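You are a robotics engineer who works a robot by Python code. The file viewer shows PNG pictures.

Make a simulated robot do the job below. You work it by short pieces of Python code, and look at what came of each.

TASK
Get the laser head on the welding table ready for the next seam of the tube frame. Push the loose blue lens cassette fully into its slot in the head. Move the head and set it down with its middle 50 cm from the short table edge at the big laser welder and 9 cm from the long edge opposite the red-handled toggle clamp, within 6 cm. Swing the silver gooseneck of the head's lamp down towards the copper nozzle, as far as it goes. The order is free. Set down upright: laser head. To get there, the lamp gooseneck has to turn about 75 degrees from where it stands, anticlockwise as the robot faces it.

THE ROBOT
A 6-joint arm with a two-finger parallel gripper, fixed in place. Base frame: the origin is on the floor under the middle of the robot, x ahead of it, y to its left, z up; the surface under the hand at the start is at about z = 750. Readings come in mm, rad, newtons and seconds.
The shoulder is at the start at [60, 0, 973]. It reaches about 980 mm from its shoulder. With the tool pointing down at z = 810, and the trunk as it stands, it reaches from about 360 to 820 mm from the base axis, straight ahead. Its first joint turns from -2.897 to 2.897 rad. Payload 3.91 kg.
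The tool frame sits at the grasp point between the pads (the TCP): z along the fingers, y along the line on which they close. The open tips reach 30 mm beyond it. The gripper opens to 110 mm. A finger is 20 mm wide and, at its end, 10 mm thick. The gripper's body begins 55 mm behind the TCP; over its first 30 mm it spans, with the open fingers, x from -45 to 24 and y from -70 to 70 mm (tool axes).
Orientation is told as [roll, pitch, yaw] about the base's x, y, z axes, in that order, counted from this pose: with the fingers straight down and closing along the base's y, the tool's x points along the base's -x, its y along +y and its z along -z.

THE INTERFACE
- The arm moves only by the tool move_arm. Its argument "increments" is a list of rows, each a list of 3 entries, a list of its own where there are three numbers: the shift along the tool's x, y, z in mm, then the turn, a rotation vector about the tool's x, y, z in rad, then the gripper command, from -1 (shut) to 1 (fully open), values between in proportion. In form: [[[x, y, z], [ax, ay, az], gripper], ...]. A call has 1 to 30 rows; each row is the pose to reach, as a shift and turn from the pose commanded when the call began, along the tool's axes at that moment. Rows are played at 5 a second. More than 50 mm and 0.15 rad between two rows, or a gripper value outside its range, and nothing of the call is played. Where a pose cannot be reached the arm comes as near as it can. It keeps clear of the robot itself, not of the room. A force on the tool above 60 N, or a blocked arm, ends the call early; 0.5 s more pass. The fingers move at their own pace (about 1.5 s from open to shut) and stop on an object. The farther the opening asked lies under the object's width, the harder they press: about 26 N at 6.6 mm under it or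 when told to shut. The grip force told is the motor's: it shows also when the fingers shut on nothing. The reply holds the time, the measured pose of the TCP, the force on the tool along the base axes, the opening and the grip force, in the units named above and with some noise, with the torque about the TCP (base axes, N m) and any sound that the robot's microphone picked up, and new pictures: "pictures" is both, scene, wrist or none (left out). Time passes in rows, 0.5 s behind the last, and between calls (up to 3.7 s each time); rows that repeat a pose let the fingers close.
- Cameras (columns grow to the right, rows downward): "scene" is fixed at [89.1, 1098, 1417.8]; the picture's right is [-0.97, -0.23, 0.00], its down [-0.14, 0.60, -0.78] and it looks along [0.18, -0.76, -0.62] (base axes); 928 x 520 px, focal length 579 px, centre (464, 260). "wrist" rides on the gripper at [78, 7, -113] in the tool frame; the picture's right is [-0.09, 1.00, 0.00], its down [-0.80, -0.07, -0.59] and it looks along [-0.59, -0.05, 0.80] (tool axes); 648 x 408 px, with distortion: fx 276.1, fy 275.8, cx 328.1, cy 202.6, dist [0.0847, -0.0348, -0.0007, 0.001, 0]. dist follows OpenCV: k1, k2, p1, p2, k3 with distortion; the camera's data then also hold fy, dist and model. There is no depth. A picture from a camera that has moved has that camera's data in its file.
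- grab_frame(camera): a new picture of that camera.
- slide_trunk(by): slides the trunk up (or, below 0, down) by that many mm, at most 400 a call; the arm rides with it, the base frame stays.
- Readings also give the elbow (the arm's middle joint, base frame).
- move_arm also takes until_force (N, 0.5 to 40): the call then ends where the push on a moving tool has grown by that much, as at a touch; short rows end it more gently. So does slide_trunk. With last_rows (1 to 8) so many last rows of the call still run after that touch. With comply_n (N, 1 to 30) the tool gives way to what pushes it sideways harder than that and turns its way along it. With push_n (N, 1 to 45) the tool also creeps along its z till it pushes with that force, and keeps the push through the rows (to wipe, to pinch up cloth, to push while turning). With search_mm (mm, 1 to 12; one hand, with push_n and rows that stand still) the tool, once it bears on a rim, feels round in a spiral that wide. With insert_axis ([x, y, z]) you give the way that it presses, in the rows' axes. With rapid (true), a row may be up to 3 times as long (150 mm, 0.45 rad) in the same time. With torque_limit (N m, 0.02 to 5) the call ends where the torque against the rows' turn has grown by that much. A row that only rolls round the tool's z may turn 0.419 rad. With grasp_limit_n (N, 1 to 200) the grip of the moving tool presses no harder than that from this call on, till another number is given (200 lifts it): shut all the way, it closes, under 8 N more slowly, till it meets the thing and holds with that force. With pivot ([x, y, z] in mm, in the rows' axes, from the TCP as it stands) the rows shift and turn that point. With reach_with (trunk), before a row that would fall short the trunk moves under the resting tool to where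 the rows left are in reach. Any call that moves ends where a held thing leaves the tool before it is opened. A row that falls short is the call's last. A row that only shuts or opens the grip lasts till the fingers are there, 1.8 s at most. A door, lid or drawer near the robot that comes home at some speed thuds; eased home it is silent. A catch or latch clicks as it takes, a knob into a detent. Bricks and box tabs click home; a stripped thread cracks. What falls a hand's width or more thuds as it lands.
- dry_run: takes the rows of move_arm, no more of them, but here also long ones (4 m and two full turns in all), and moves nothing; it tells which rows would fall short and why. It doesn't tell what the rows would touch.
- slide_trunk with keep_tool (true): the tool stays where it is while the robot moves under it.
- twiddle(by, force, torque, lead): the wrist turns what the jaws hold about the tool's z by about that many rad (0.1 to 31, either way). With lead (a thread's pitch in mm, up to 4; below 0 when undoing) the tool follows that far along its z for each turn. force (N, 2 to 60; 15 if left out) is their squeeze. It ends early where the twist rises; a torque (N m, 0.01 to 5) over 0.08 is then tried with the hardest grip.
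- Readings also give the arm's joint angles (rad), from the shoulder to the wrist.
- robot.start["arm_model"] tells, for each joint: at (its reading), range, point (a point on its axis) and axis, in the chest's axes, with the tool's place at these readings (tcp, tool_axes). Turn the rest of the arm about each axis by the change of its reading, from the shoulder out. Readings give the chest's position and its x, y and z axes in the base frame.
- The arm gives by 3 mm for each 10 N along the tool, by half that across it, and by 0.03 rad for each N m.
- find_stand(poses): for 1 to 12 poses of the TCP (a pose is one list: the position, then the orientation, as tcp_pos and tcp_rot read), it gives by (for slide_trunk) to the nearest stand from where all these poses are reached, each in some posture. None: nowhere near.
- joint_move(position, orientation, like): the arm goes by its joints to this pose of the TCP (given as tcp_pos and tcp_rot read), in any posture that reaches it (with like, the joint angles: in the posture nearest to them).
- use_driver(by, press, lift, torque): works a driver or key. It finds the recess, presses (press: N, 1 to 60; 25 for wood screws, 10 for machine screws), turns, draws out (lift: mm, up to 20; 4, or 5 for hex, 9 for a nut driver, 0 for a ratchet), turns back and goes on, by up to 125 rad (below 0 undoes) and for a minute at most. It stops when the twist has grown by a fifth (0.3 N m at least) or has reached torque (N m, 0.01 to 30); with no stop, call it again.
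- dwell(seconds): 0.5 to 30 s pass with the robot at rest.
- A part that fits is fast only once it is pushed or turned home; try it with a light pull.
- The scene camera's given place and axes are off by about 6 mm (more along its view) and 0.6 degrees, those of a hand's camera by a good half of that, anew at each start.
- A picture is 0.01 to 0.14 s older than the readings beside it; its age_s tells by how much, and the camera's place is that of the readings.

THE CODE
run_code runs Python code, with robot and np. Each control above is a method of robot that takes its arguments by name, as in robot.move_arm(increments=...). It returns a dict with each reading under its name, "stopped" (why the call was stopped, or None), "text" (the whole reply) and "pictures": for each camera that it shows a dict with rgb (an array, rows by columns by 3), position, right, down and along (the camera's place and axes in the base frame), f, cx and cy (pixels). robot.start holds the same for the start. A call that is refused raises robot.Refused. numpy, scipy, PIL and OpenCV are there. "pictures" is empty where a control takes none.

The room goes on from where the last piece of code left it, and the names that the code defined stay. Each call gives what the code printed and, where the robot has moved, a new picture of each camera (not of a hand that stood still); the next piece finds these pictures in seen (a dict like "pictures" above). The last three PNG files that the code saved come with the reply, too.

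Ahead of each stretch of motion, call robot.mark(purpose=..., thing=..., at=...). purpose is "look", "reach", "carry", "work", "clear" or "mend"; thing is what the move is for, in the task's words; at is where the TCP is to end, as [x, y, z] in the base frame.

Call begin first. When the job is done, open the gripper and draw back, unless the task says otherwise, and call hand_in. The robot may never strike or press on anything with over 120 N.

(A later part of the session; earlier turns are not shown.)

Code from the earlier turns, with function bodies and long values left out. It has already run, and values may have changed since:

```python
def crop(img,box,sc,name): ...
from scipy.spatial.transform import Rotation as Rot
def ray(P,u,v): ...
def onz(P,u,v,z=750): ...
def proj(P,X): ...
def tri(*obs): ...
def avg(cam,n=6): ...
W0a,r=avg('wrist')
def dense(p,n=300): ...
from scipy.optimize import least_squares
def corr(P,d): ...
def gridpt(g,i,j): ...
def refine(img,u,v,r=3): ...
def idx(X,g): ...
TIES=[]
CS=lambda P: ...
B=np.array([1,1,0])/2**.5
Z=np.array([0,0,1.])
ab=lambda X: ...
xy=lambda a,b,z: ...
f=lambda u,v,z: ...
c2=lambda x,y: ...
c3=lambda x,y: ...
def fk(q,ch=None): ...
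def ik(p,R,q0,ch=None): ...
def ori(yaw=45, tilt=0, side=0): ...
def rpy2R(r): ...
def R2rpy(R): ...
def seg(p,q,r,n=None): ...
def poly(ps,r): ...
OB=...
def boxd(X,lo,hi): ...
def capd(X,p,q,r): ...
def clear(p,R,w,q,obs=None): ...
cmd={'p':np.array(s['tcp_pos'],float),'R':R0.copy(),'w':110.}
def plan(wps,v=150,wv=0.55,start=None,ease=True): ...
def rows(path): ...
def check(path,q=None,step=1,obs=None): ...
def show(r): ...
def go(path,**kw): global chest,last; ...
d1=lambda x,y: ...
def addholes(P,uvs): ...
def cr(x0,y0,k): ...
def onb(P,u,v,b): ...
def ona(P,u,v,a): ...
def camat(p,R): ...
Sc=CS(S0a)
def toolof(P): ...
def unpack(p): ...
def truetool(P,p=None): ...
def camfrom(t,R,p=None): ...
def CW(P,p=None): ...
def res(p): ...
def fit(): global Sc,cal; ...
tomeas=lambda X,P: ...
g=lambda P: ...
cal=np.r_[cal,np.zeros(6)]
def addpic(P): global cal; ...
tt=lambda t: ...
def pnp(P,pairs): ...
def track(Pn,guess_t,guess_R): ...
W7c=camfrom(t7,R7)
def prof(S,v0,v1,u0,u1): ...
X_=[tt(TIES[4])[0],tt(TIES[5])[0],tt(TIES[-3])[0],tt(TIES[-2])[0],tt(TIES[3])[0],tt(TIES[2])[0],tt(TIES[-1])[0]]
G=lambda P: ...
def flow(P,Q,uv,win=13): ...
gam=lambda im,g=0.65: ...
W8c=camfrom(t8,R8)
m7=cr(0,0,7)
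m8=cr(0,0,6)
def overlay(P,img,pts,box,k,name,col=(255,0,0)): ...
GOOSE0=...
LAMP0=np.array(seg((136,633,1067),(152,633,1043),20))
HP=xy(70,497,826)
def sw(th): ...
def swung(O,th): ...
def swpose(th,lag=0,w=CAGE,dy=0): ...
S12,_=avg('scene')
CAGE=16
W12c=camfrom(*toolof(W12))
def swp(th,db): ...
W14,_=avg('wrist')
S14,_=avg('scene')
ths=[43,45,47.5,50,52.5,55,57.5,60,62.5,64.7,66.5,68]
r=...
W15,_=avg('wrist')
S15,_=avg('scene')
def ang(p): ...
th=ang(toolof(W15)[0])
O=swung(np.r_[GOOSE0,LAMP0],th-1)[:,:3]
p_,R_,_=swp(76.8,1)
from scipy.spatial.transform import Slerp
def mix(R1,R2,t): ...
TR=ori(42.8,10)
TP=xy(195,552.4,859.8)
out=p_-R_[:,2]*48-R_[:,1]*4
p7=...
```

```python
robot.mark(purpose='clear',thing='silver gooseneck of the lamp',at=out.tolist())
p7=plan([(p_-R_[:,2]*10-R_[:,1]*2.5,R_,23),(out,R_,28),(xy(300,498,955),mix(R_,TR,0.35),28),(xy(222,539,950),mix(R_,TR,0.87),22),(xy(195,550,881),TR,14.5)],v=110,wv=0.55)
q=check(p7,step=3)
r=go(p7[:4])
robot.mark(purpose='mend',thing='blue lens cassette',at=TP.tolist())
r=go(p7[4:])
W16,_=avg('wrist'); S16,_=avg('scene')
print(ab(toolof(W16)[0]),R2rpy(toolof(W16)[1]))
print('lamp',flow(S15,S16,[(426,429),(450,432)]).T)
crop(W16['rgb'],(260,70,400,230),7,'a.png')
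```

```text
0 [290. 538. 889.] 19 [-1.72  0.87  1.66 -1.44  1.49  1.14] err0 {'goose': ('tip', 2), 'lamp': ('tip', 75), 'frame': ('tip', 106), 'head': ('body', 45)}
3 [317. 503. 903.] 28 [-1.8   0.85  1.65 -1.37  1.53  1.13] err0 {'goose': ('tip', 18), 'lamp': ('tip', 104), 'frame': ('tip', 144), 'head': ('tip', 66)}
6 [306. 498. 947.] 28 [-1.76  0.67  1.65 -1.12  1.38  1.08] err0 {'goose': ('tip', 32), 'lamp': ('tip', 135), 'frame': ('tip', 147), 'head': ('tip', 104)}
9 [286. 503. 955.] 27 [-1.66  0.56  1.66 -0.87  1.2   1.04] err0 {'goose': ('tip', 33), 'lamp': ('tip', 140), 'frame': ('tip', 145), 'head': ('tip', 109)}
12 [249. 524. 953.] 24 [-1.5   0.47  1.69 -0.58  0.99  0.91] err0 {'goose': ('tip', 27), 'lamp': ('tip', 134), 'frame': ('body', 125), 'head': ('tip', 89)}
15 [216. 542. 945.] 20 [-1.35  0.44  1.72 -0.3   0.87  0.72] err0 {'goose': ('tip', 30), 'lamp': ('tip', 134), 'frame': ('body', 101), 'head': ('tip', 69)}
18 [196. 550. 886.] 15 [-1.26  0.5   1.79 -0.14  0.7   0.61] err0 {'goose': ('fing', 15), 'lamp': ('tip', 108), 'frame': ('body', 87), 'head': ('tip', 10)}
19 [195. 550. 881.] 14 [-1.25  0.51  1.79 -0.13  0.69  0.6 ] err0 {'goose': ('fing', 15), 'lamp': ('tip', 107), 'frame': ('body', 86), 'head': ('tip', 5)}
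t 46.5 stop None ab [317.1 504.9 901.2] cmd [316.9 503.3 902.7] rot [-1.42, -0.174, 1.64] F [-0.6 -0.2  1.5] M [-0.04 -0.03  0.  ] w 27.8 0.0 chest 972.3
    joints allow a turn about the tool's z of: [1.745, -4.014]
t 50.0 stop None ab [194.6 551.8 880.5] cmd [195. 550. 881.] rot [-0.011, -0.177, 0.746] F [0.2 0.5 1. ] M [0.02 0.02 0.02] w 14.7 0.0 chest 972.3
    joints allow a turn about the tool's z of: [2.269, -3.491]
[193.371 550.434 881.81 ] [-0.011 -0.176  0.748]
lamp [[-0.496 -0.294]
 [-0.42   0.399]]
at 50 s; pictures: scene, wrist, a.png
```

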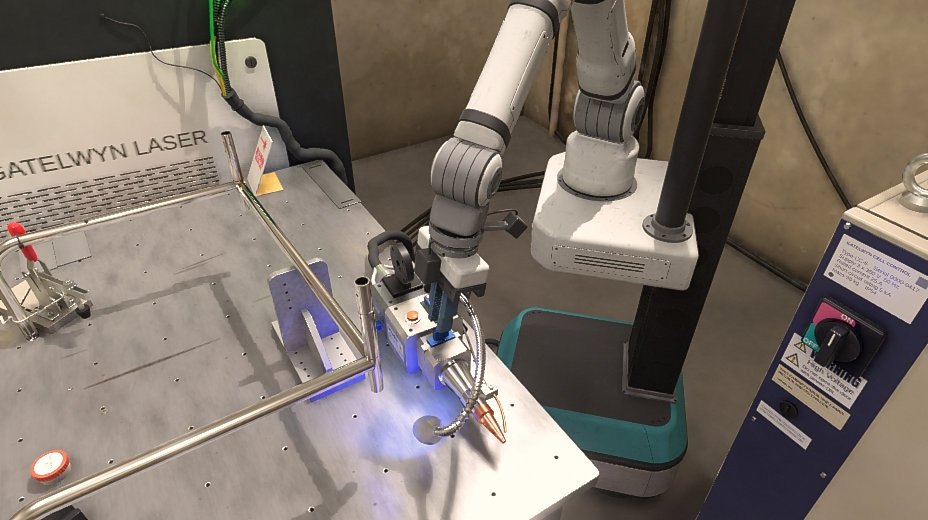

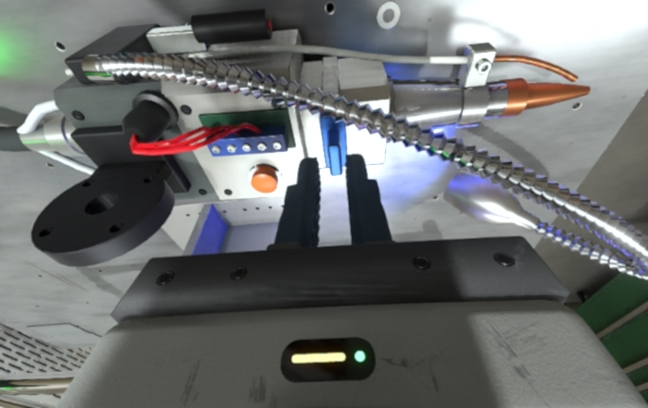

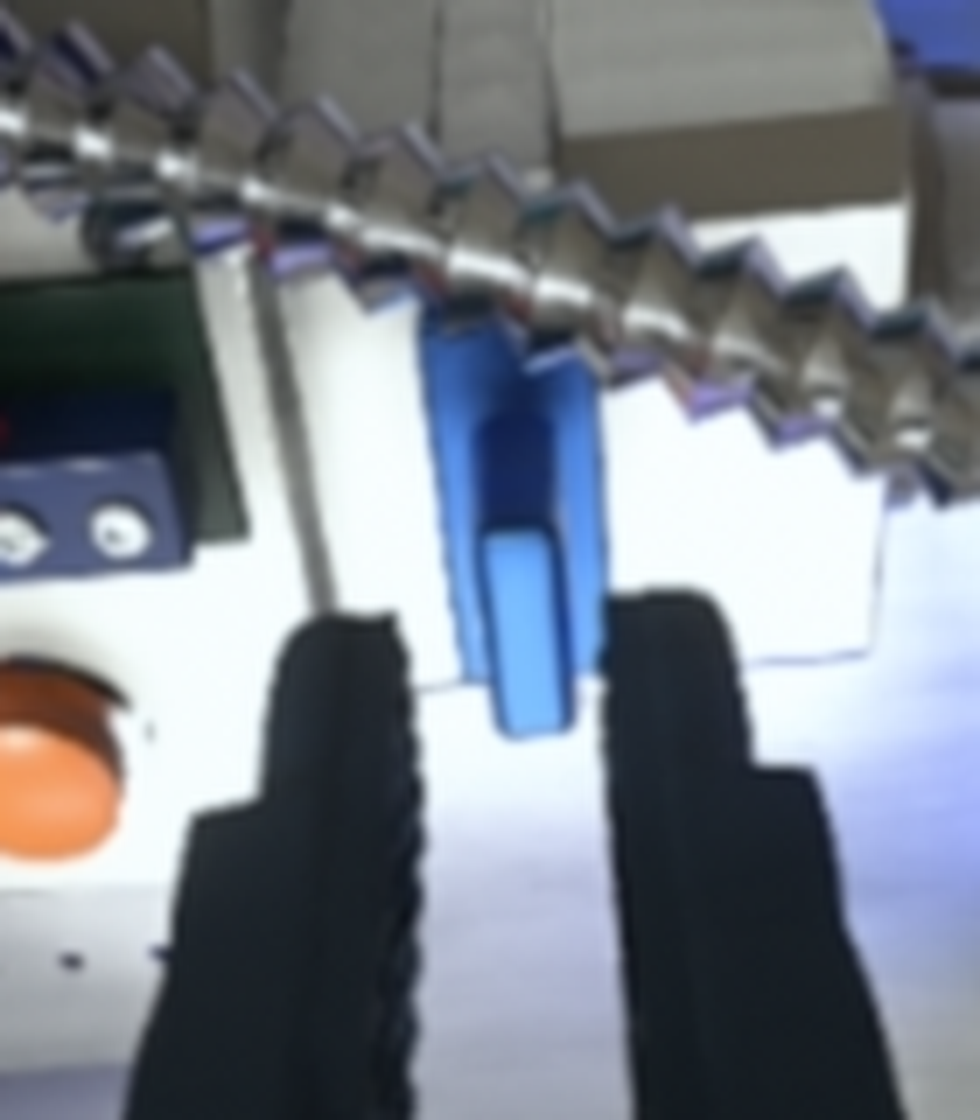

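```python
k9=cr(260,70,7)
def showtab(P,pts,z):
    t,R=toolof(P); Q=camfrom(t,R)
    X=np.array([onz(Q,*p,z) for p in pts]); print([ (R.T@(x-t)).round(2) for x in X],R.T@(X.mean(0)-t))
prs=[(X_[1],k9(120,531)),(X_[2],k9(908,202)),(X_[3],k9(872,652)),(X_[6],(589.5,91))]
for n,uv in [(2,(228,191)),(0,(201.5,191)),(1,(77,115))]:
    q=refine(W16['rgb'],*uv,r=2); prs.append((tt(TIES[n])[0],q[:2]))
t16,R16=pnp(W16,prs); print(ab(t16),R2rpy(R16)); W16c=camfrom(t16,R16)
X=np.array([onz(W16c,*k9(*p),844.5) for p in [(479,532),(559,526),(576,735),(498,743)]]); print([ab(x) for x in X],ab(X.mean(0)),R16.T@(X.mean(0)-t16))
print('disc holes',[ab(onb(W16c,u,v,545.5)) for u,v in [(46,233),(117,227),(97,205)]])
print('disc far edge',ab(onz(W16c,72,264,906.5)),ab(onz(W16c,62,249,906.5)))
```

```text
pnp res [-0.1 -0.6 -0.   0.2  0.1  0.3 -0.  -0.1  0.6 -0.1 -0.  -0.3 -0.2  0.6]
[193.685 550.452 882.551] [-0.014 -0.173  0.754]
[array([192.009, 543.9  , 844.5  ]), array([198.733, 544.138, 844.5  ]), array([198.137, 567.202, 844.5  ]), array([190.853, 567.284, 844.5  ])] [194.933 555.631 844.5  ] [ 1.475  1.939 38.345]
disc holes [array([ 51.116, 545.5  , 893.948]), array([ 87.787, 545.5  , 893.828]), array([ 67.254, 545.5  , 876.794])]
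disc far edge [ 64.844 555.638 906.5  ] [ 70.321 543.324 906.5  ]
at 50 s; pictures: none, as the robot has not moved
```

```python
cmd.update(p=t16.copy(),R=rpy2R([-0.012,-0.175,0.750]))
TA,TB=195.15,551.6
r=go([(xy(194.7,550.8,879),mix(cmd['R'],TR,.5),14.5),(xy(TA,TB,873),TR,14.5),(xy(TA,TB,867),TR,14.5),(xy(TA,TB,862.5),TR,14.5),(xy(TA,TB,861),TR,14.5),(xy(TA,TB,861),TR,14.5),(xy(TA,TB,861),TR,0),(xy(TA,TB,861),TR,0),(xy(TA,TB,861),TR,0)])
W17,_=avg('wrist',3)
r=go([(xy(TA,TB,z),TR,0) for z in [861.4,861.9,862.5,863.3,864.5,866.5,870,874.5,879,883.5,887,889]],until_force=2.5)
W18,_=avg('wrist'); S18,_=avg('scene')
crop(S18['rgb'],(400,280,500,380),9,'b.png')
```

```text
t 52.1 stop None ab [197.6 551.5 860.4] cmd [195.1 551.6 861. ] rot [-0.001, -0.172, 0.748] F [-2.3 -0.6 -0.4] M [-0.01 -0.06 -0.02] w 7.0 26.4 chest 972.3
    mean force: [0.34, -0.7, -0.17]
    joints allow a turn about the tool's z of: [2.269, -3.491]
t 54.9 stop None ab [196.8 552.5 888.8] cmd [195.1 551.6 889. ] rot [0.001, -0.174, 0.745] F [-1.   0.4  1. ] M [ 0.03 -0.01  0.01] w 6.9 26.0 chest 972.3
    joints allow a turn about the tool's z of: [2.269, -3.491]
at 55 s; pictures: scene, wrist, b.png
```

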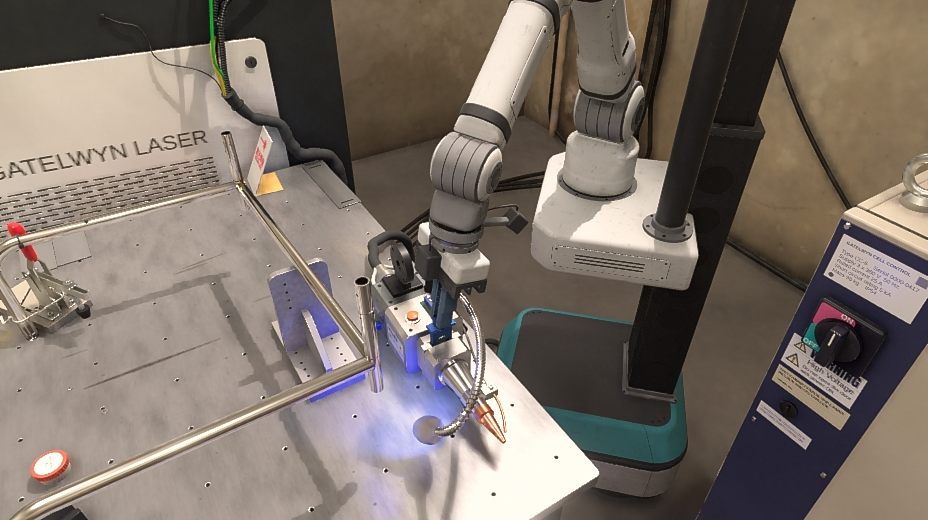

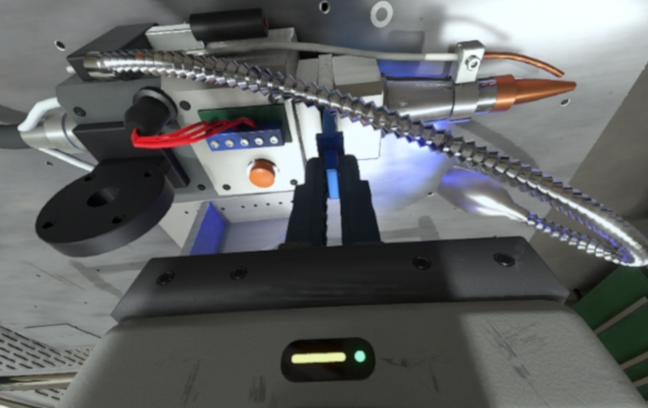

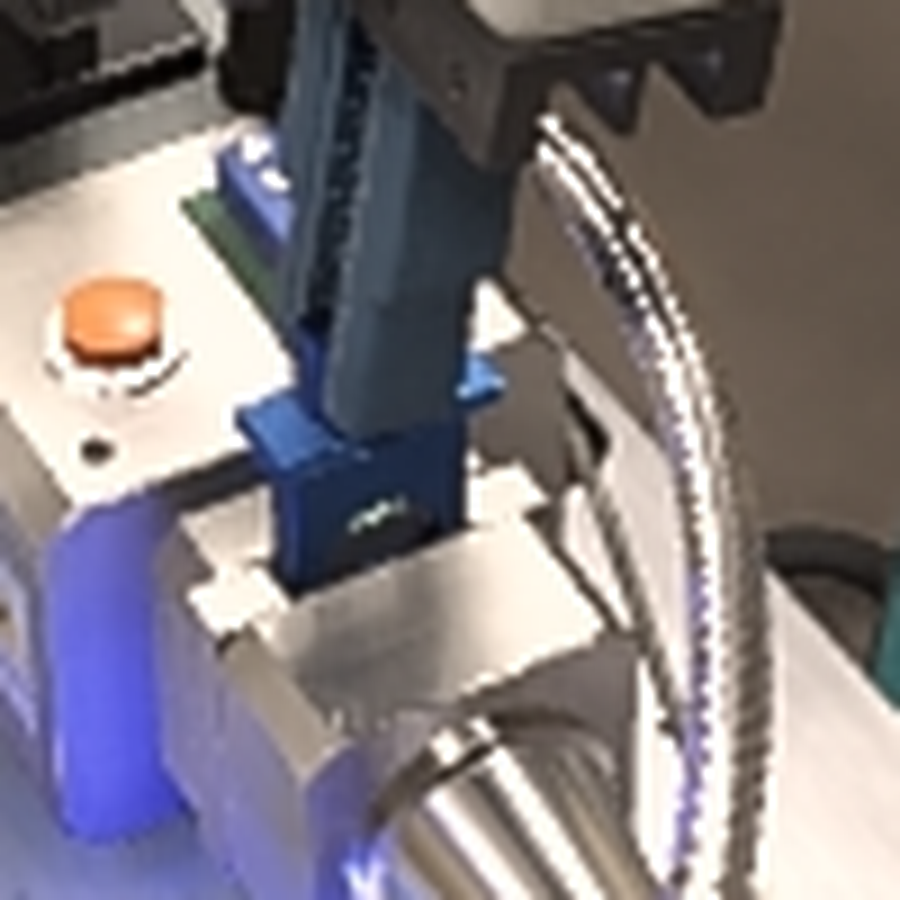

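```python
robot.mark(purpose='work',thing='blue lens cassette',at=xy(TA,TB,860.5).tolist())
r=go([(xy(TA-0.1,TB,z),TR,0) for z in [886.5,882,877,872,868,865,862.8,861.2,860,859,858.2,858.2,858.2]],until_force=13)
W19,_=avg('wrist'); S19,_=avg('scene')
UV=[(228,213),(75,135),(272,172),(500,118)]
crop(W19['rgb'],(0,0,648,408),1.5,'a.png')
```

```text
t 57.6 stop None ab [194.9 551.6 857.6] cmd [195.  551.6 858.2] rot [0.001, -0.174, 0.745] F [-2.1 -1.2  2.4] M [0.09 0.01 0.03] w 6.9 25.7 chest 972.3
    mean force: [0.74, -1.42, 3.55]
    joints allow a turn about the tool's z of: [2.269, -3.491]
    heard: snap
at 58 s; pictures: scene, wrist, a.png
```

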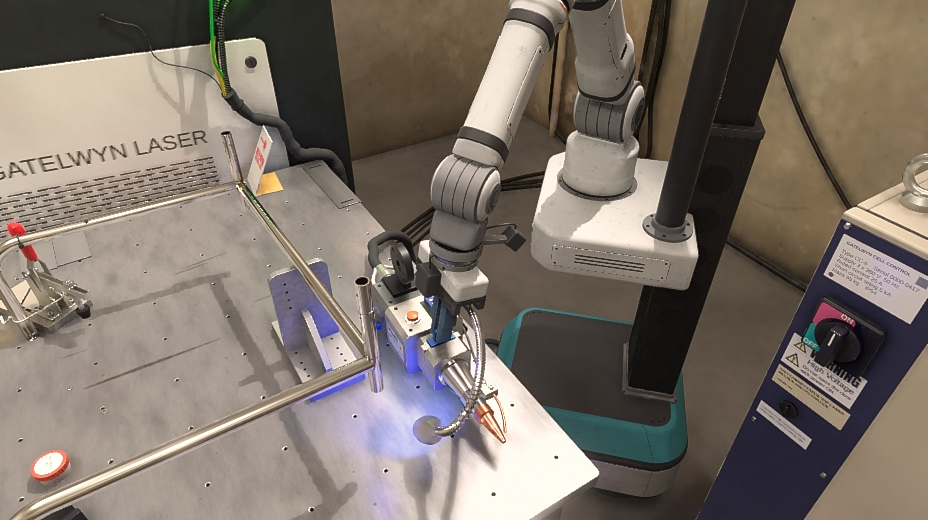

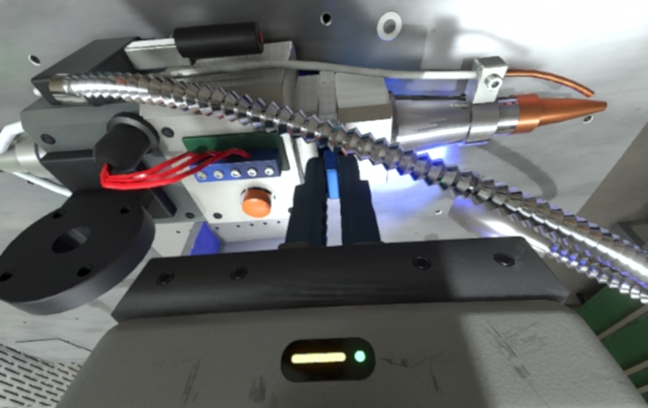

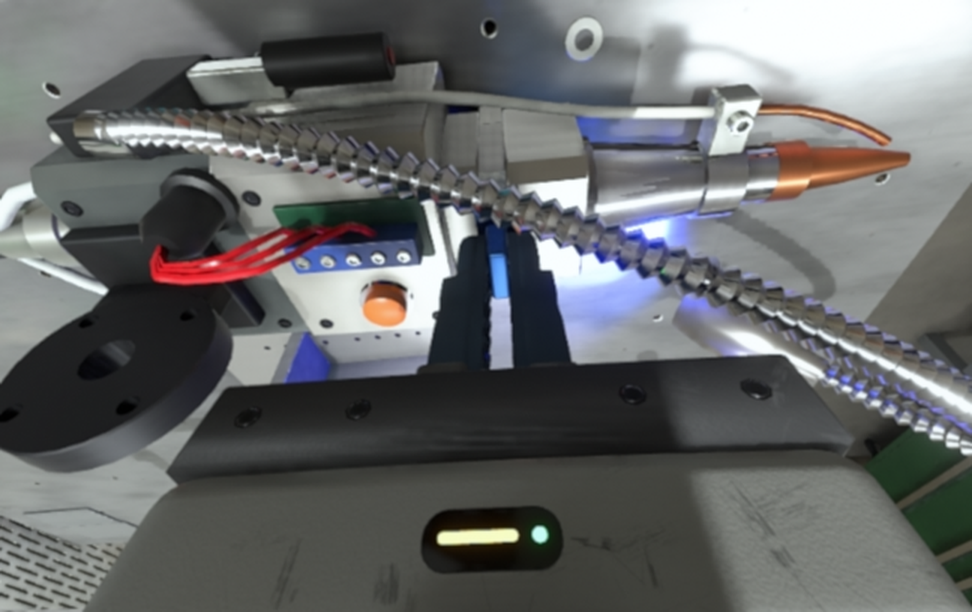

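```python
UV=[(217.5,215),(47,138.5),(269,171),(167,132),(493,82)]
print('vs unlatched',flow(W17,W19,UV).T)
r=go([(xy(TA-0.1,TB-0.1,z),TR,0) for z in [858.7,859.1,859.4,859.65,859.9,860.1,860.1,860.1]],until_force=5.5)
W20,_=avg('wrist'); print(flow(W19,W20,UV).T)
```

```text
vs unlatched [[ 1.054 -0.008  1.991  1.206  2.738]
 [ 1.476  1.507  1.568  1.317  0.685]]
t 59.4 stop None ab [195.  551.5 857.6] cmd [195.  551.5 860.1] rot [-0.001, -0.174, 0.745] F [-3.6  1.5 -0.8] M [-0.04 -0.05  0.02] w 6.9 26.4 chest 972.3
    mean force: [3.15, -1.84, -1.31]
    joints allow a turn about the tool's z of: [2.269, -3.491]
[[ 0.037  0.193 -0.131  0.1    0.147]
 [-0.13  -0.184 -0.011 -0.082  0.086]]
at 59 s; pictures: scene, wrist
```

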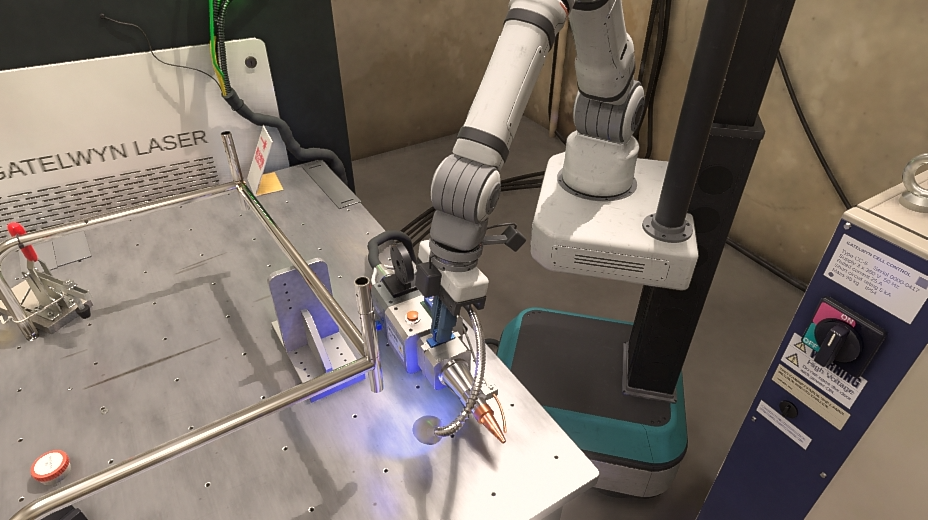

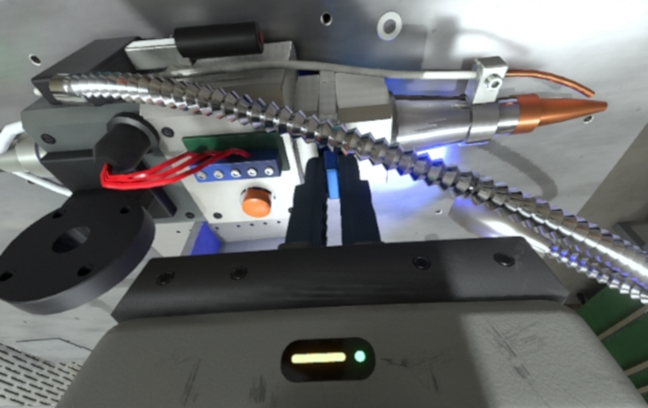

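```python
robot.mark(purpose='clear',thing='blue lens cassette',at=xy(194.6,551.6,885).tolist())
rel=xy(194.6,551.6,859.0)
r=go([(rel,TR,0),(rel,TR,0),(rel,TR,14),(rel,TR,14),(xy(194.7,551.6,862),TR,14),(xy(194.7,551.6,871),TR,14),(xy(194.6,551.6,886),TR,14)])
W21,_=avg('wrist'); S21,_=avg('scene')
Wc=CW(W0a); zt=cal[3]
print('long edge',[ab(onz(Sc,*uv,zt)).round(0) for uv in [(560,428),(480,338),(375,218),(345,183)]],[ab(onz(Wc,*uv,zt)).round(0) for uv in [(262,0),(215,88),(172,160)]])
print('short edge',[ab(onz(Sc,*uv,zt)).round(0) for uv in [(322.5,159.5),(300,165),(275,171.5)]],ab(onz(Wc,132,230,zt)).round(0),[ab(onz(W12c,*uv,zt)).round(0) for uv in [(10,50),(60,73),(120,100)]])
print('rear end',ab(onz(Wc,230+358/6,470/6,792)))
print('cone',ab(tri((W7c,*m7(935,830)),(W8c,*m8(680,1130)),(W16c,146,125),(Sc,430.5,277))[0]))
print('disc',ab(onb(Sc,*c2(480,490),559)),ab(onb(Sc,*c2(480,490),558)))
crop(W21['rgb'],(260,70,400,230),5,'a.png')
```

```text
t 61.5 stop None ab [195.  552.8 884.8] cmd [194.6 551.6 886. ] rot [-0.001, -0.174, 0.745] F [ 0.5  0.2 -0.7] M [ 0.03 -0.07  0.  ] w 13.8 0.0 chest 972.3
    joints allow a turn about the tool's z of: [2.269, -3.491]
long edge [array([366., 466., 750.]), array([163., 466., 750.]), array([-244.,  463.,  750.]), array([-411.,  461.,  750.])] [array([  6., 466., 750.]), array([-140.,  467.,  750.]), array([-313.,  464.,  750.])]
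short edge [array([-545.,  464.,  750.]), array([-546.,  520.,  750.]), array([-546.,  580.,  750.])] [-544.  466.  750.] [array([-548.,  825.,  750.]), array([-548.,  918.,  750.]), array([-546., 1069.,  750.])]
rear end [-39.147 548.593 792.   ]
cone [ 99.543 516.843 854.317]
disc [ 72.271 559.    879.821] [ 69.983 558.    877.877]
at 61 s; pictures: scene, wrist, a.png
```

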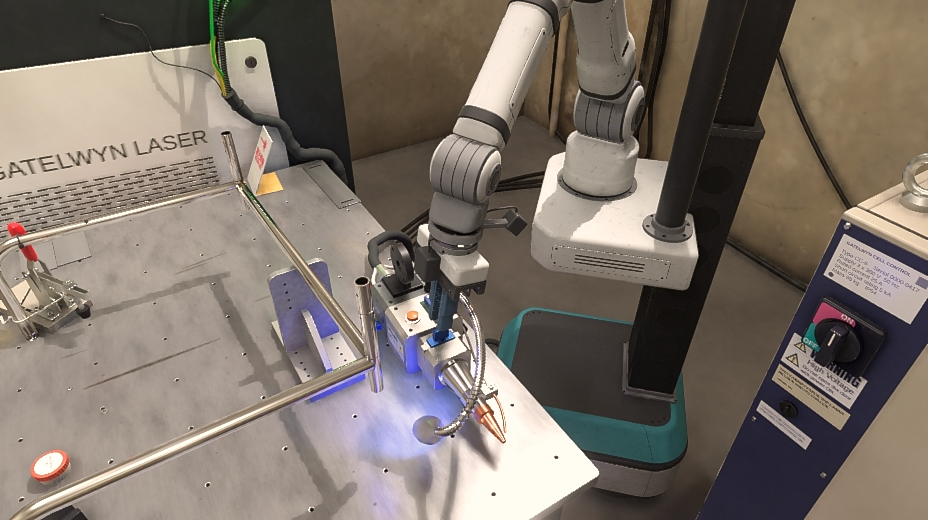

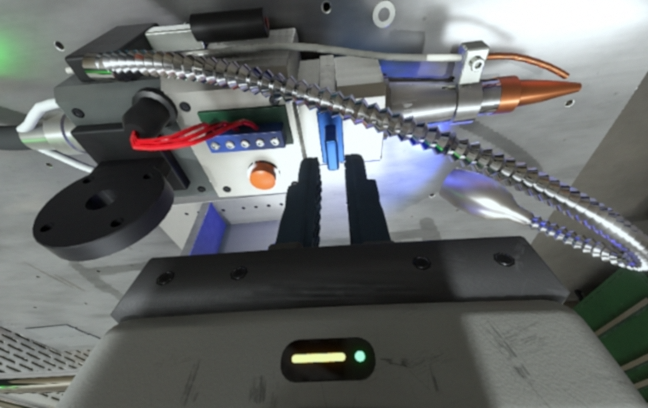

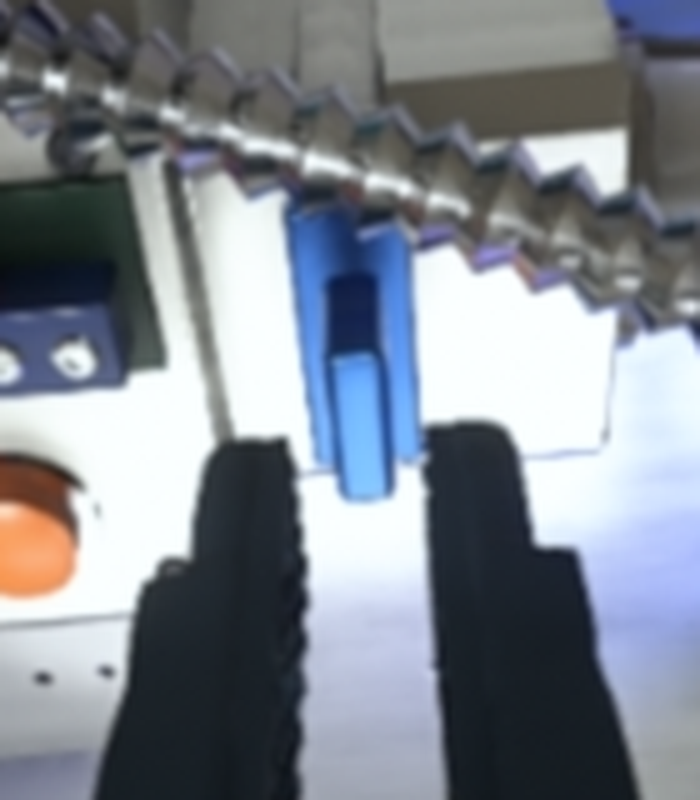

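```python
DR=ori(-47.2,0); DP=xy(81,552.2,878)
disc=[np.r_[xy(68.3+25.5*np.cos(t),551.7+1.0*np.cos(t),876+25.5*np.sin(t)),6.5] for t in np.linspace(0,2*np.pi,30)]
OB['disc']=np.array(disc); OB['cone']=np.array(seg((99,517,832),(99,517,848),10))
p8=plan([(xy(180,552,925),ori(28,7),19),(xy(125,552,957),ori(-25,2),26),(xy(84,552.2,948),ori(-46,0),27),(xy(81,552.2,942),DR,27)],v=120,wv=0.6)
q=check(p8,step=2); check([(DP,DR,25)],q)
robot.mark(purpose='reach',thing='laser head',at=DP.tolist())
r=go(p8)
W22,_=avg('wrist'); S22,_=avg('scene')
print(ab(toolof(W22)[0]),R2rpy(toolof(W22)[1]))
ring=np.array([xy(68.3+32*np.cos(t),551.7+sg*6.3+1.25*np.cos(t),876+32*np.sin(t)) for t in np.linspace(0,2*np.pi,30) for sg in (-1,1)])
overlay(camfrom(*toolof(W22)),gam(W22['rgb']),ring,(220,20,440,250),5,'a.png'); overlay(Sc,gam(S22['rgb']),ring,(350,190,470,320),8,'b.png')
```

```text
0 [193. 552. 890.] 14 [-1.25  0.5   1.78 -0.13  0.72  0.62] err0 {'goose': ('fing', 21), 'lamp': ('tip', 111), 'frame': ('body', 83), 'head': ('tip', 14), 'disc': ('body', 57), 'cone': ('tip', 73)}
2 [183. 552. 920.] 18 [-1.23  0.47  1.73 -0.11  0.84  0.76] err0 {'goose': ('tip', 34), 'lamp': ('tip', 134), 'frame': ('body', 73), 'head': ('tip', 34), 'disc': ('tip', 62), 'cone': ('tip', 72)}
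4 [170. 552. 935.] 20 [-1.21  0.46  1.7  -0.1   0.92  0.96] err0 {'goose': ('tip', 50), 'lamp': ('tip', 153), 'frame': ('body', 74), 'head': ('tip', 44), 'disc': ('tip', 51), 'cone': ('tip', 72)}
6 [158. 552. 946.] 23 [-1.19  0.45  1.69 -0.09  0.97  1.16] err0 {'goose': ('tip', 62), 'lamp': ('tip', 166), 'frame': ('body', 89), 'head': ('tip', 52), 'disc': ('tip', 45), 'cone': ('tip', 73)}
8 [144. 552. 954.] 24 [-1.16  0.44  1.68 -0.07  1.01  1.35] err0 {'goose': ('tip', 70), 'lamp': ('tip', 179), 'frame': ('body', 99), 'head': ('tip', 57), 'disc': ('tip', 41), 'cone': ('tip', 73)}
10 [128. 552. 957.] 25 [-1.12  0.43  1.68 -0.05  1.03  1.54] err0 {'goose': ('tip', 75), 'lamp': ('tip', 193), 'frame': ('body', 104), 'head': ('tip', 56), 'disc': ('tip', 36), 'cone': ('tip', 71)}
12 [104. 552. 955.] 26 [-1.07  0.42  1.71 -0.02  1.02  1.72] err0 {'goose': ('tip', 79), 'lamp': ('tip', 212), 'frame': ('body', 106), 'head': ('tip', 51), 'disc': ('tip', 24), 'cone': ('tip', 67)}
14 [ 83. 552. 947.] 27 [-1.03  0.41  1.74  0.    0.99  1.84] err0 {'goose': ('tip', 77), 'lamp': ('tip', 226), 'frame': ('body', 101), 'head': ('tip', 44), 'disc': ('tip', 14), 'cone': ('tip', 60)}
15 [ 81. 552. 942.] 27 [-1.02  0.42  1.75 -0.    0.98  1.85] err0 {'goose': ('tip', 74), 'lamp': ('tip', 226), 'frame': ('body', 98), 'head': ('tip', 40), 'disc': ('tip', 10), 'cone': ('tip', 55)}
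0 [ 81. 552. 878.] 25 [-1.02  0.5   1.81 -0.    0.83  1.85] err0 {'goose': ('tip', 31), 'lamp': ('tip', 202), 'frame': ('body', 65), 'head': ('fing', 8), 'disc': ('fing', 5), 'cone': ('tip', 4)}
t 65.1 stop None ab [ 82.9 552.4 941.1] cmd [ 81.  552.2 942. ] rot [0.0, 0.004, -0.829] F [0.1 0.2 0.4] M [-0.02 -0.01 -0.02] w 27.8 0.0 chest 972.3
    joints allow a turn about the tool's z of: [1.047, -4.712]
[ 81.538 550.871 942.24 ] [-0.002  0.005 -0.828]
at 65 s; pictures: scene, wrist, a.png, b.png
```

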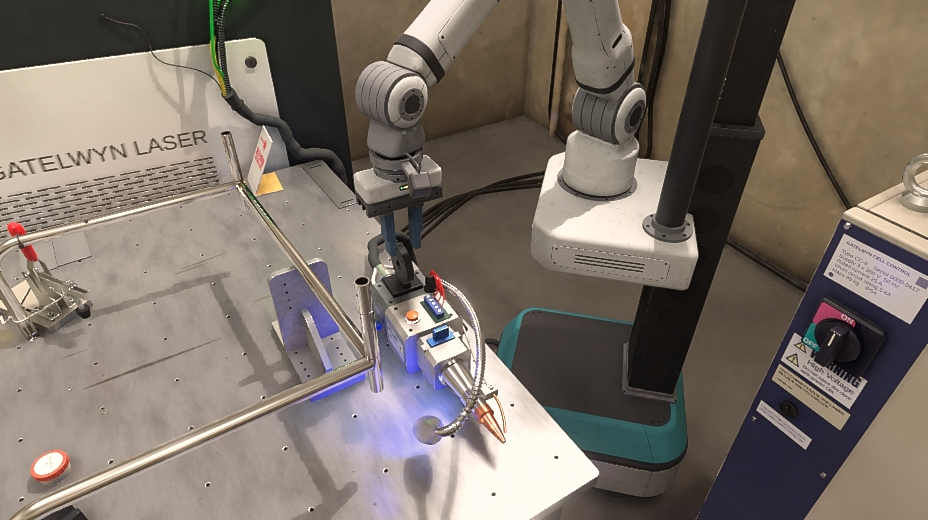

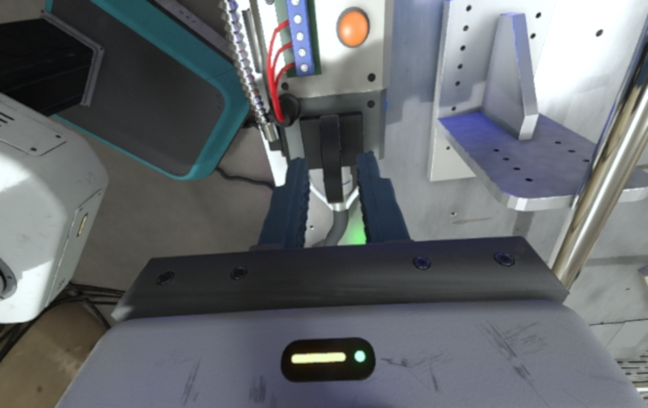

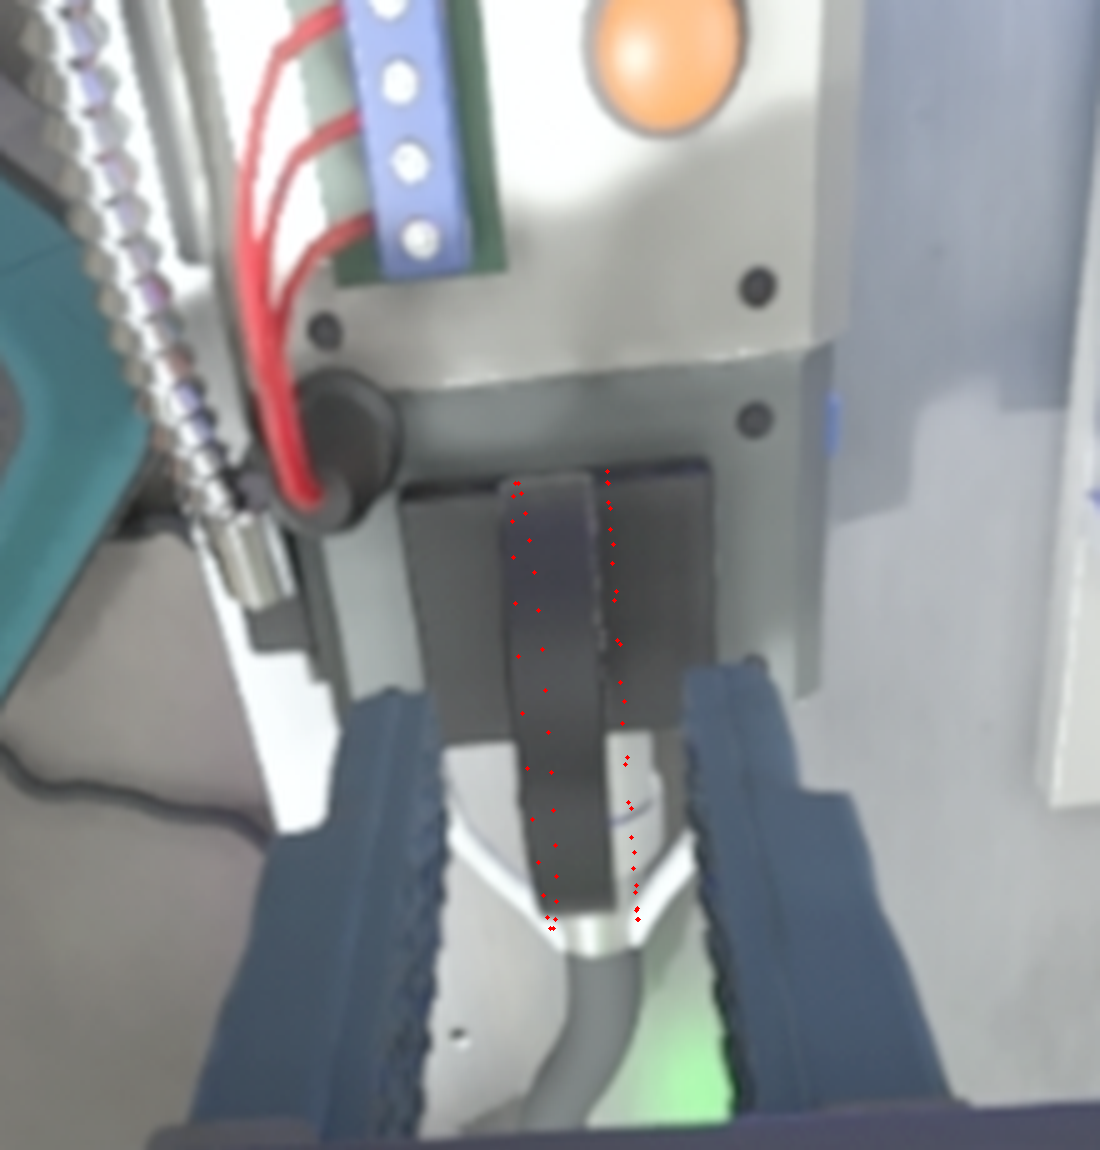

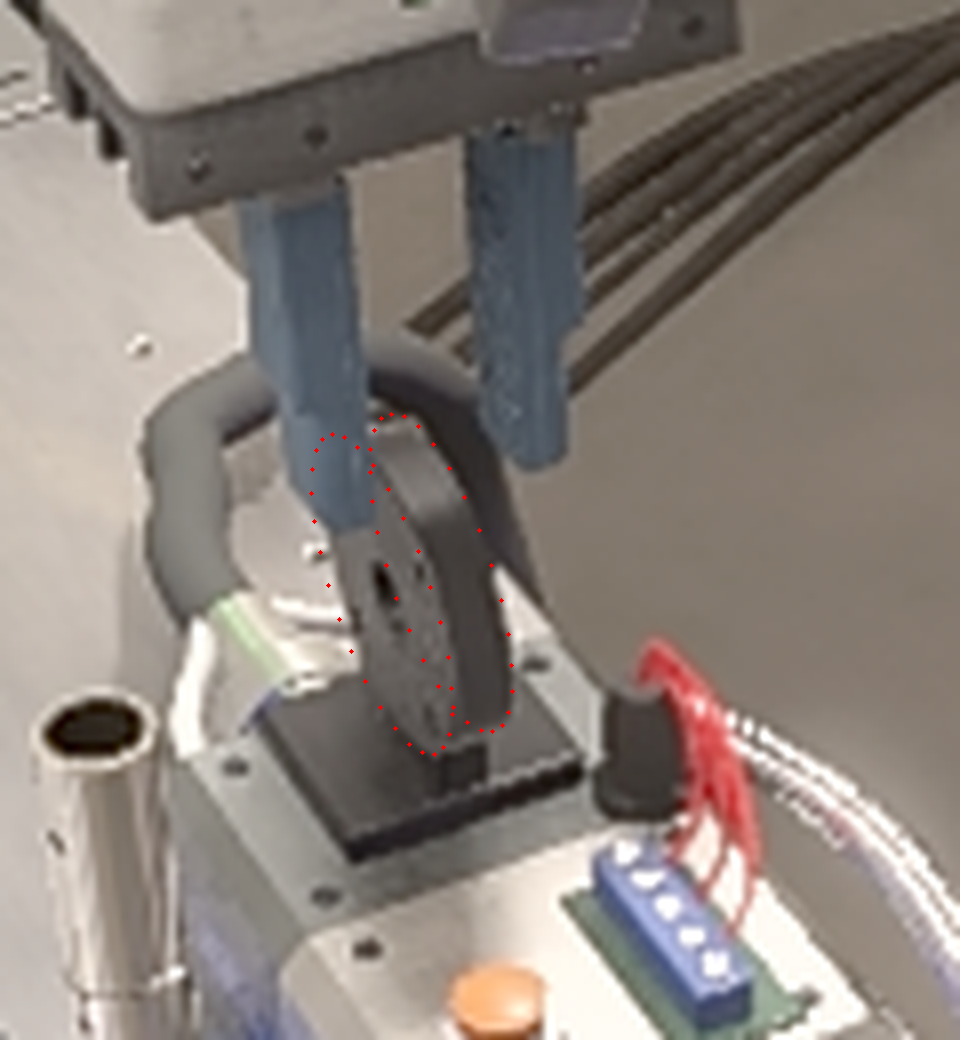

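```python
cmd['R']=rpy2R([-0.001,0.004,-0.827]); DR=ori(-47.2,0)
DP=xy(81,551.4,876)
r=go(plan([(xy(81,551.5,920),DR,24),(DP,DR,24)],v=60))
if not r['stopped'] and np.linalg.norm(r['contact_force'])<3:
    r=go([(DP,DR,0),(DP,DR,0),(DP,DR,0)])
W23,_=avg('wrist'); S23,_=avg('scene')
crop(gam(S23['rgb']),(340,200,540,460),4,'b.png')
```

```text
t 67.2 stop None ab [ 82.2 553.7 875.8] cmd [ 81.  551.4 876. ] rot [-0.002, 0.003, -0.824] F [ 0.  -0.3  0.5] M [-0.02  0.02 -0.01] w 25.0 0.1 chest 972.3
    joints allow a turn about the tool's z of: [1.047, -4.712]
t 68.5 stop None ab [ 82.2 553.2 875.6] cmd [ 81.  551.4 876. ] rot [0.0, 0.001, -0.823] F [-1.3 -3.1  0.1] M [-0.46 -0.16 -0.27] w 12.0 26.1 chest 972.3
    mean force: [-0.81, -0.83, 0.01]
    joints allow a turn about the tool's z of: [1.047, -4.712]
at 68 s; pictures: scene, wrist, b.png
```

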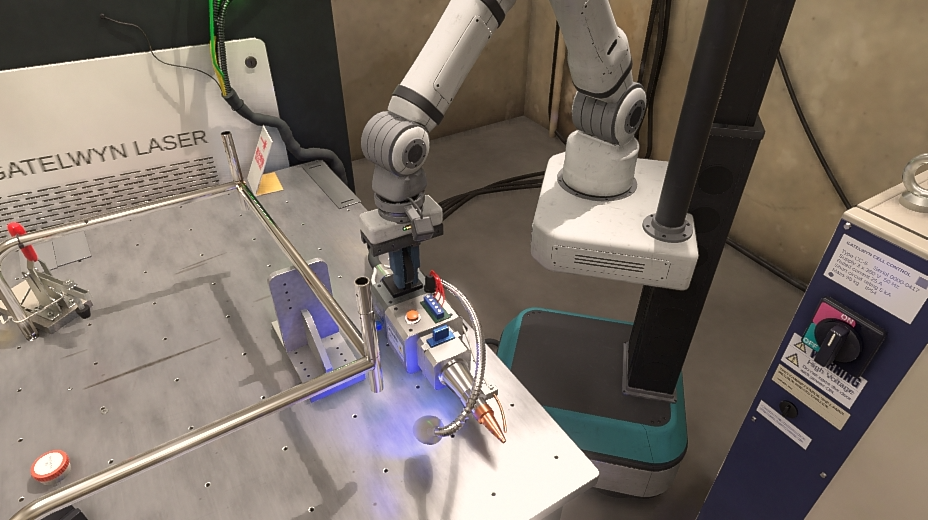

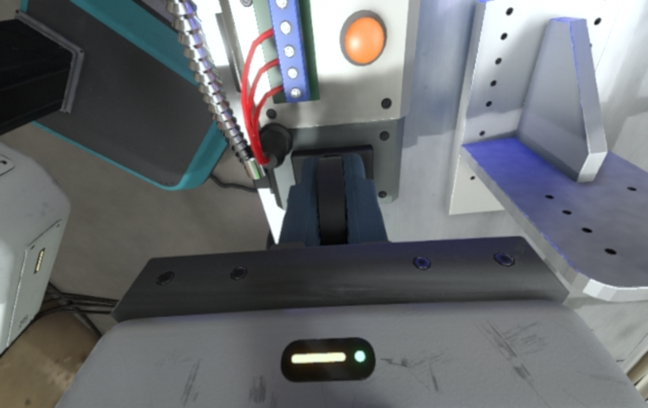

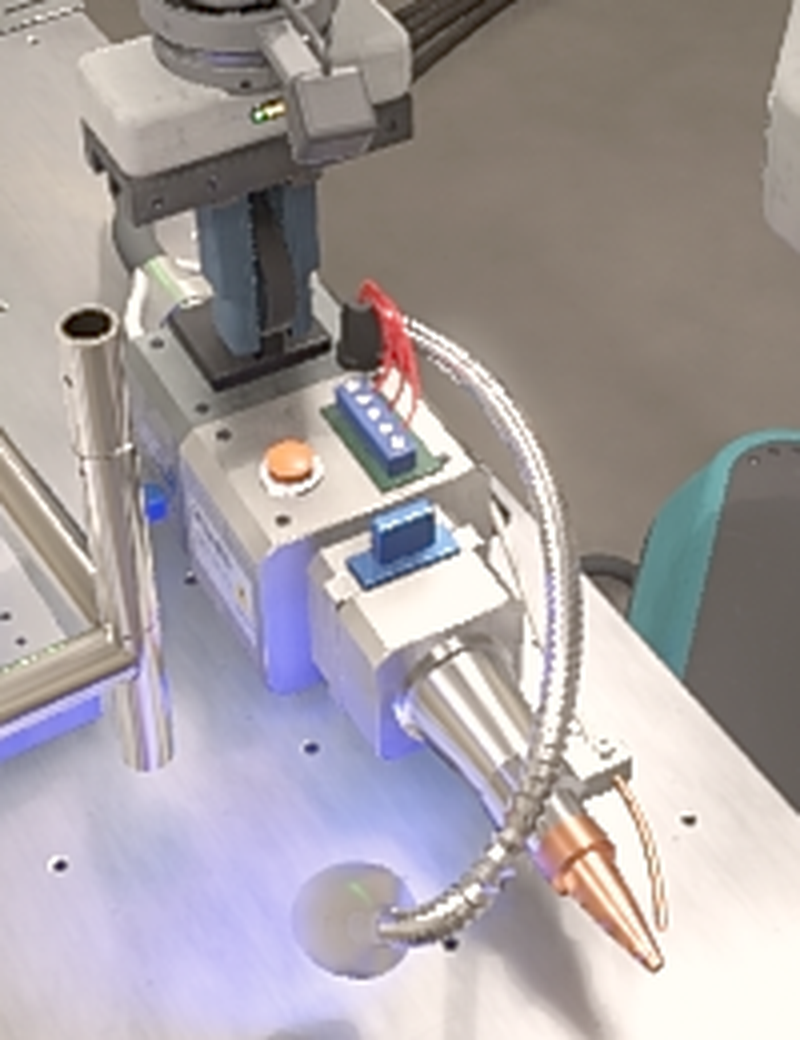

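```python
robot.mark(purpose='carry',thing='laser head',at=xy(81-195,551.4,876).tolist())
r=go([(DP+Z*z,DR,0) for z in [1.5,4,7,11,15,19,22,23]])
W24,_=avg('wrist'); S24,_=avg('scene')
UVh=[(386,103),(384,135),(296,92),(286,28),(383,194)]
print(flow(W23,W24,UVh).T); print(r['moment'],r['contact_force'])
crop(gam(S24['rgb']),(340,200,540,460),4,'b.png')
```

```text
t 70.5 stop None ab [ 81.6 552.8 898.2] cmd [ 81.  551.4 899. ] rot [-0.002, -0.011, -0.823] F [ -0.   -0.4 -24.4] M [ 0.01 -0.27 -0.05] w 11.9 26.1 chest 972.8
    joints allow a turn about the tool's z of: [1.047, -4.712]
[[-3.897 -2.778  4.165  6.654 -1.227]
 [ 6.824  6.024  2.301 10.541 -7.869]]
[-0.2, -0.18, -0.05] [-0.3, -0.3, -24.4]
at 71 s; pictures: scene, wrist, b.png
```

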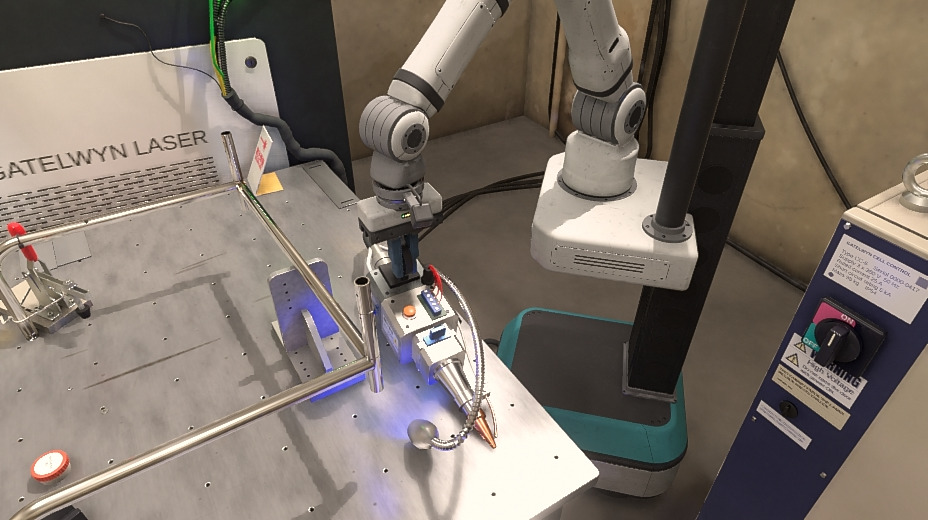

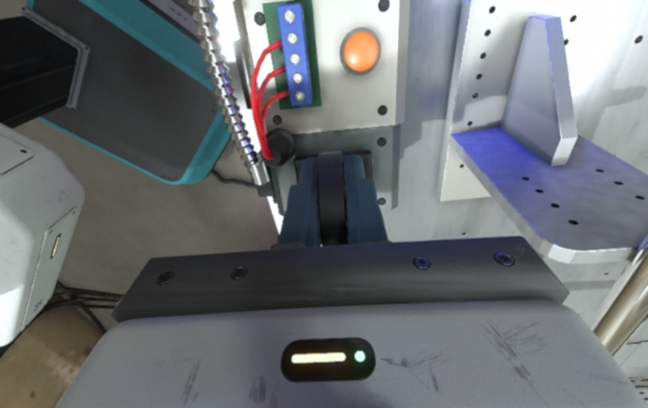

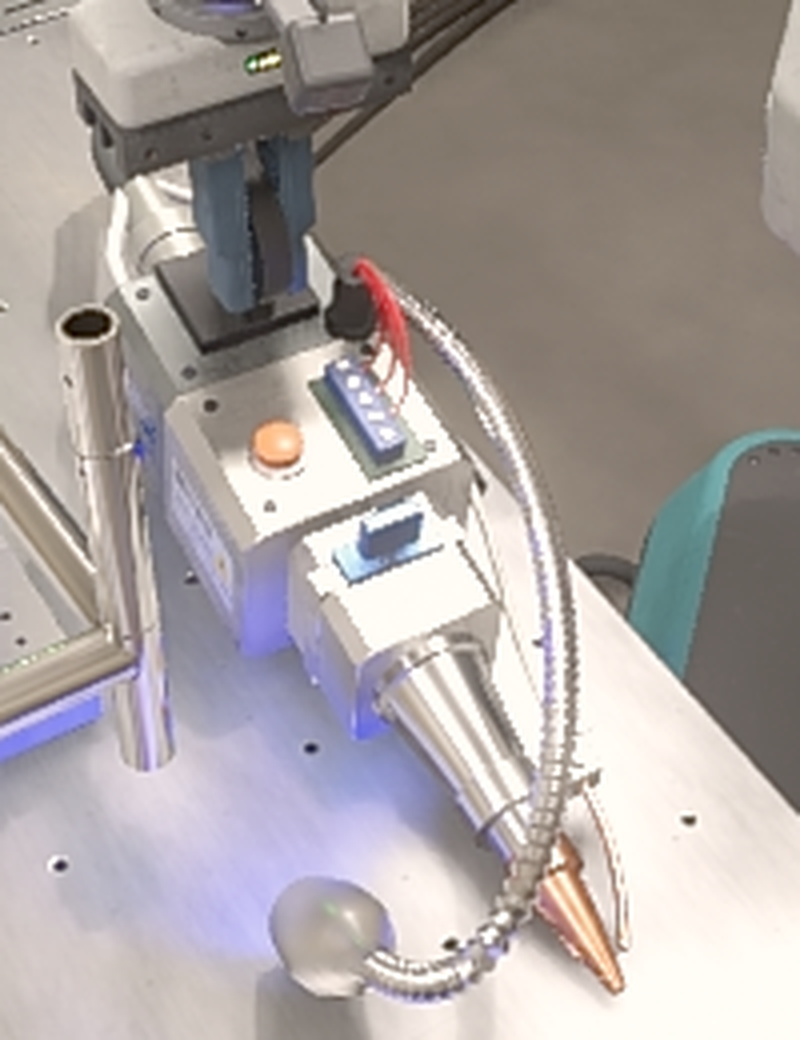

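```python
HPTS={i:tt(TIES[i])[0] for i in range(8)}; HPTS['tip']=tt(TIES[-1])[0]; HPTS['s1']=onz(Sc,*c2(290,710),828.7); HPTS['blk']=tt(TIES[-2])[0]
def fithead(obs,x0=None):
    C=xy(81,552,876)
    def T(d,X): return (X-C)@Rot.from_rotvec(d[3:]).as_matrix().T+C+d[:3]
    def r(d): return np.concatenate([proj(P,T(d,HPTS[k]))[0]-uv for P,k,uv in obs])
    o=least_squares(r,np.zeros(6) if x0 is None else x0,loss='soft_l1',x_scale=[1,1,1,.01,.01,.01]); print('res',o.fun.round(1)); print('shift',ab(o.x[:3]),'rot deg',ab(o.x[3:])*57.3)
    return lambda X:T(o.x,X)
kk=cr(340,200,4); W24c=camfrom(*toolof(W24))
ob=[(Sc,0,kk(190,373)),(Sc,2,kk(210,405)),(Sc,3,kk(270,506)),(Sc,4,kk(430,445)),(Sc,'s1',kk(143,294)),(Sc,'tip',kk(620,988)),(Sc,5,kk(388,432)),(W24c,2,(382.3,109.8)),(W24c,0,(381.3,141.3)),(W24c,6,(300,95.5)),(W24c,5,(289,17)),(W24c,'s1',(381.5,201.5)),(W24c,4,(260,19))]
T=fithead(ob)
for n,p in dict(front=(174,554,749.6),rear=(38,550,749.6),blk=(230,556,760),tip=(365,560,790),lampend=(283,638,780)).items(): print(n,ab(T(xy(*p))))
print(ab(toolof(W24)[0]))
overlay(Sc,gam(S24['rgb']),T(np.r_[OB['goose'][:,:3],OB['lamp'][:,:3]]),(370,260,530,470),5,'a.png')
```

```text
res [-0.2 -0.1  0.3  0.5  0.1  0.4  0.3  1.1  0.1  0.5  0.4 -1.1  0.1  1.3  0.1  1.3  0.1  1.9 -0.8  0.   0.5 -0.6  0.3 -0.  -0.1 -0.1]
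shift [ 0.893 -0.039 12.548] rot deg [ -0.592 -10.295  -0.23 ]
front [150.8   555.672 747.594]
rear [ 17.002 551.003 771.851]
blk [207.75  557.844 747.841]
tip [345.926 562.21  753.278]
lampend [263.22  639.901 758.921]
[ 81.756 552.1   897.21 ]
at 71 s; pictures: a.png
```

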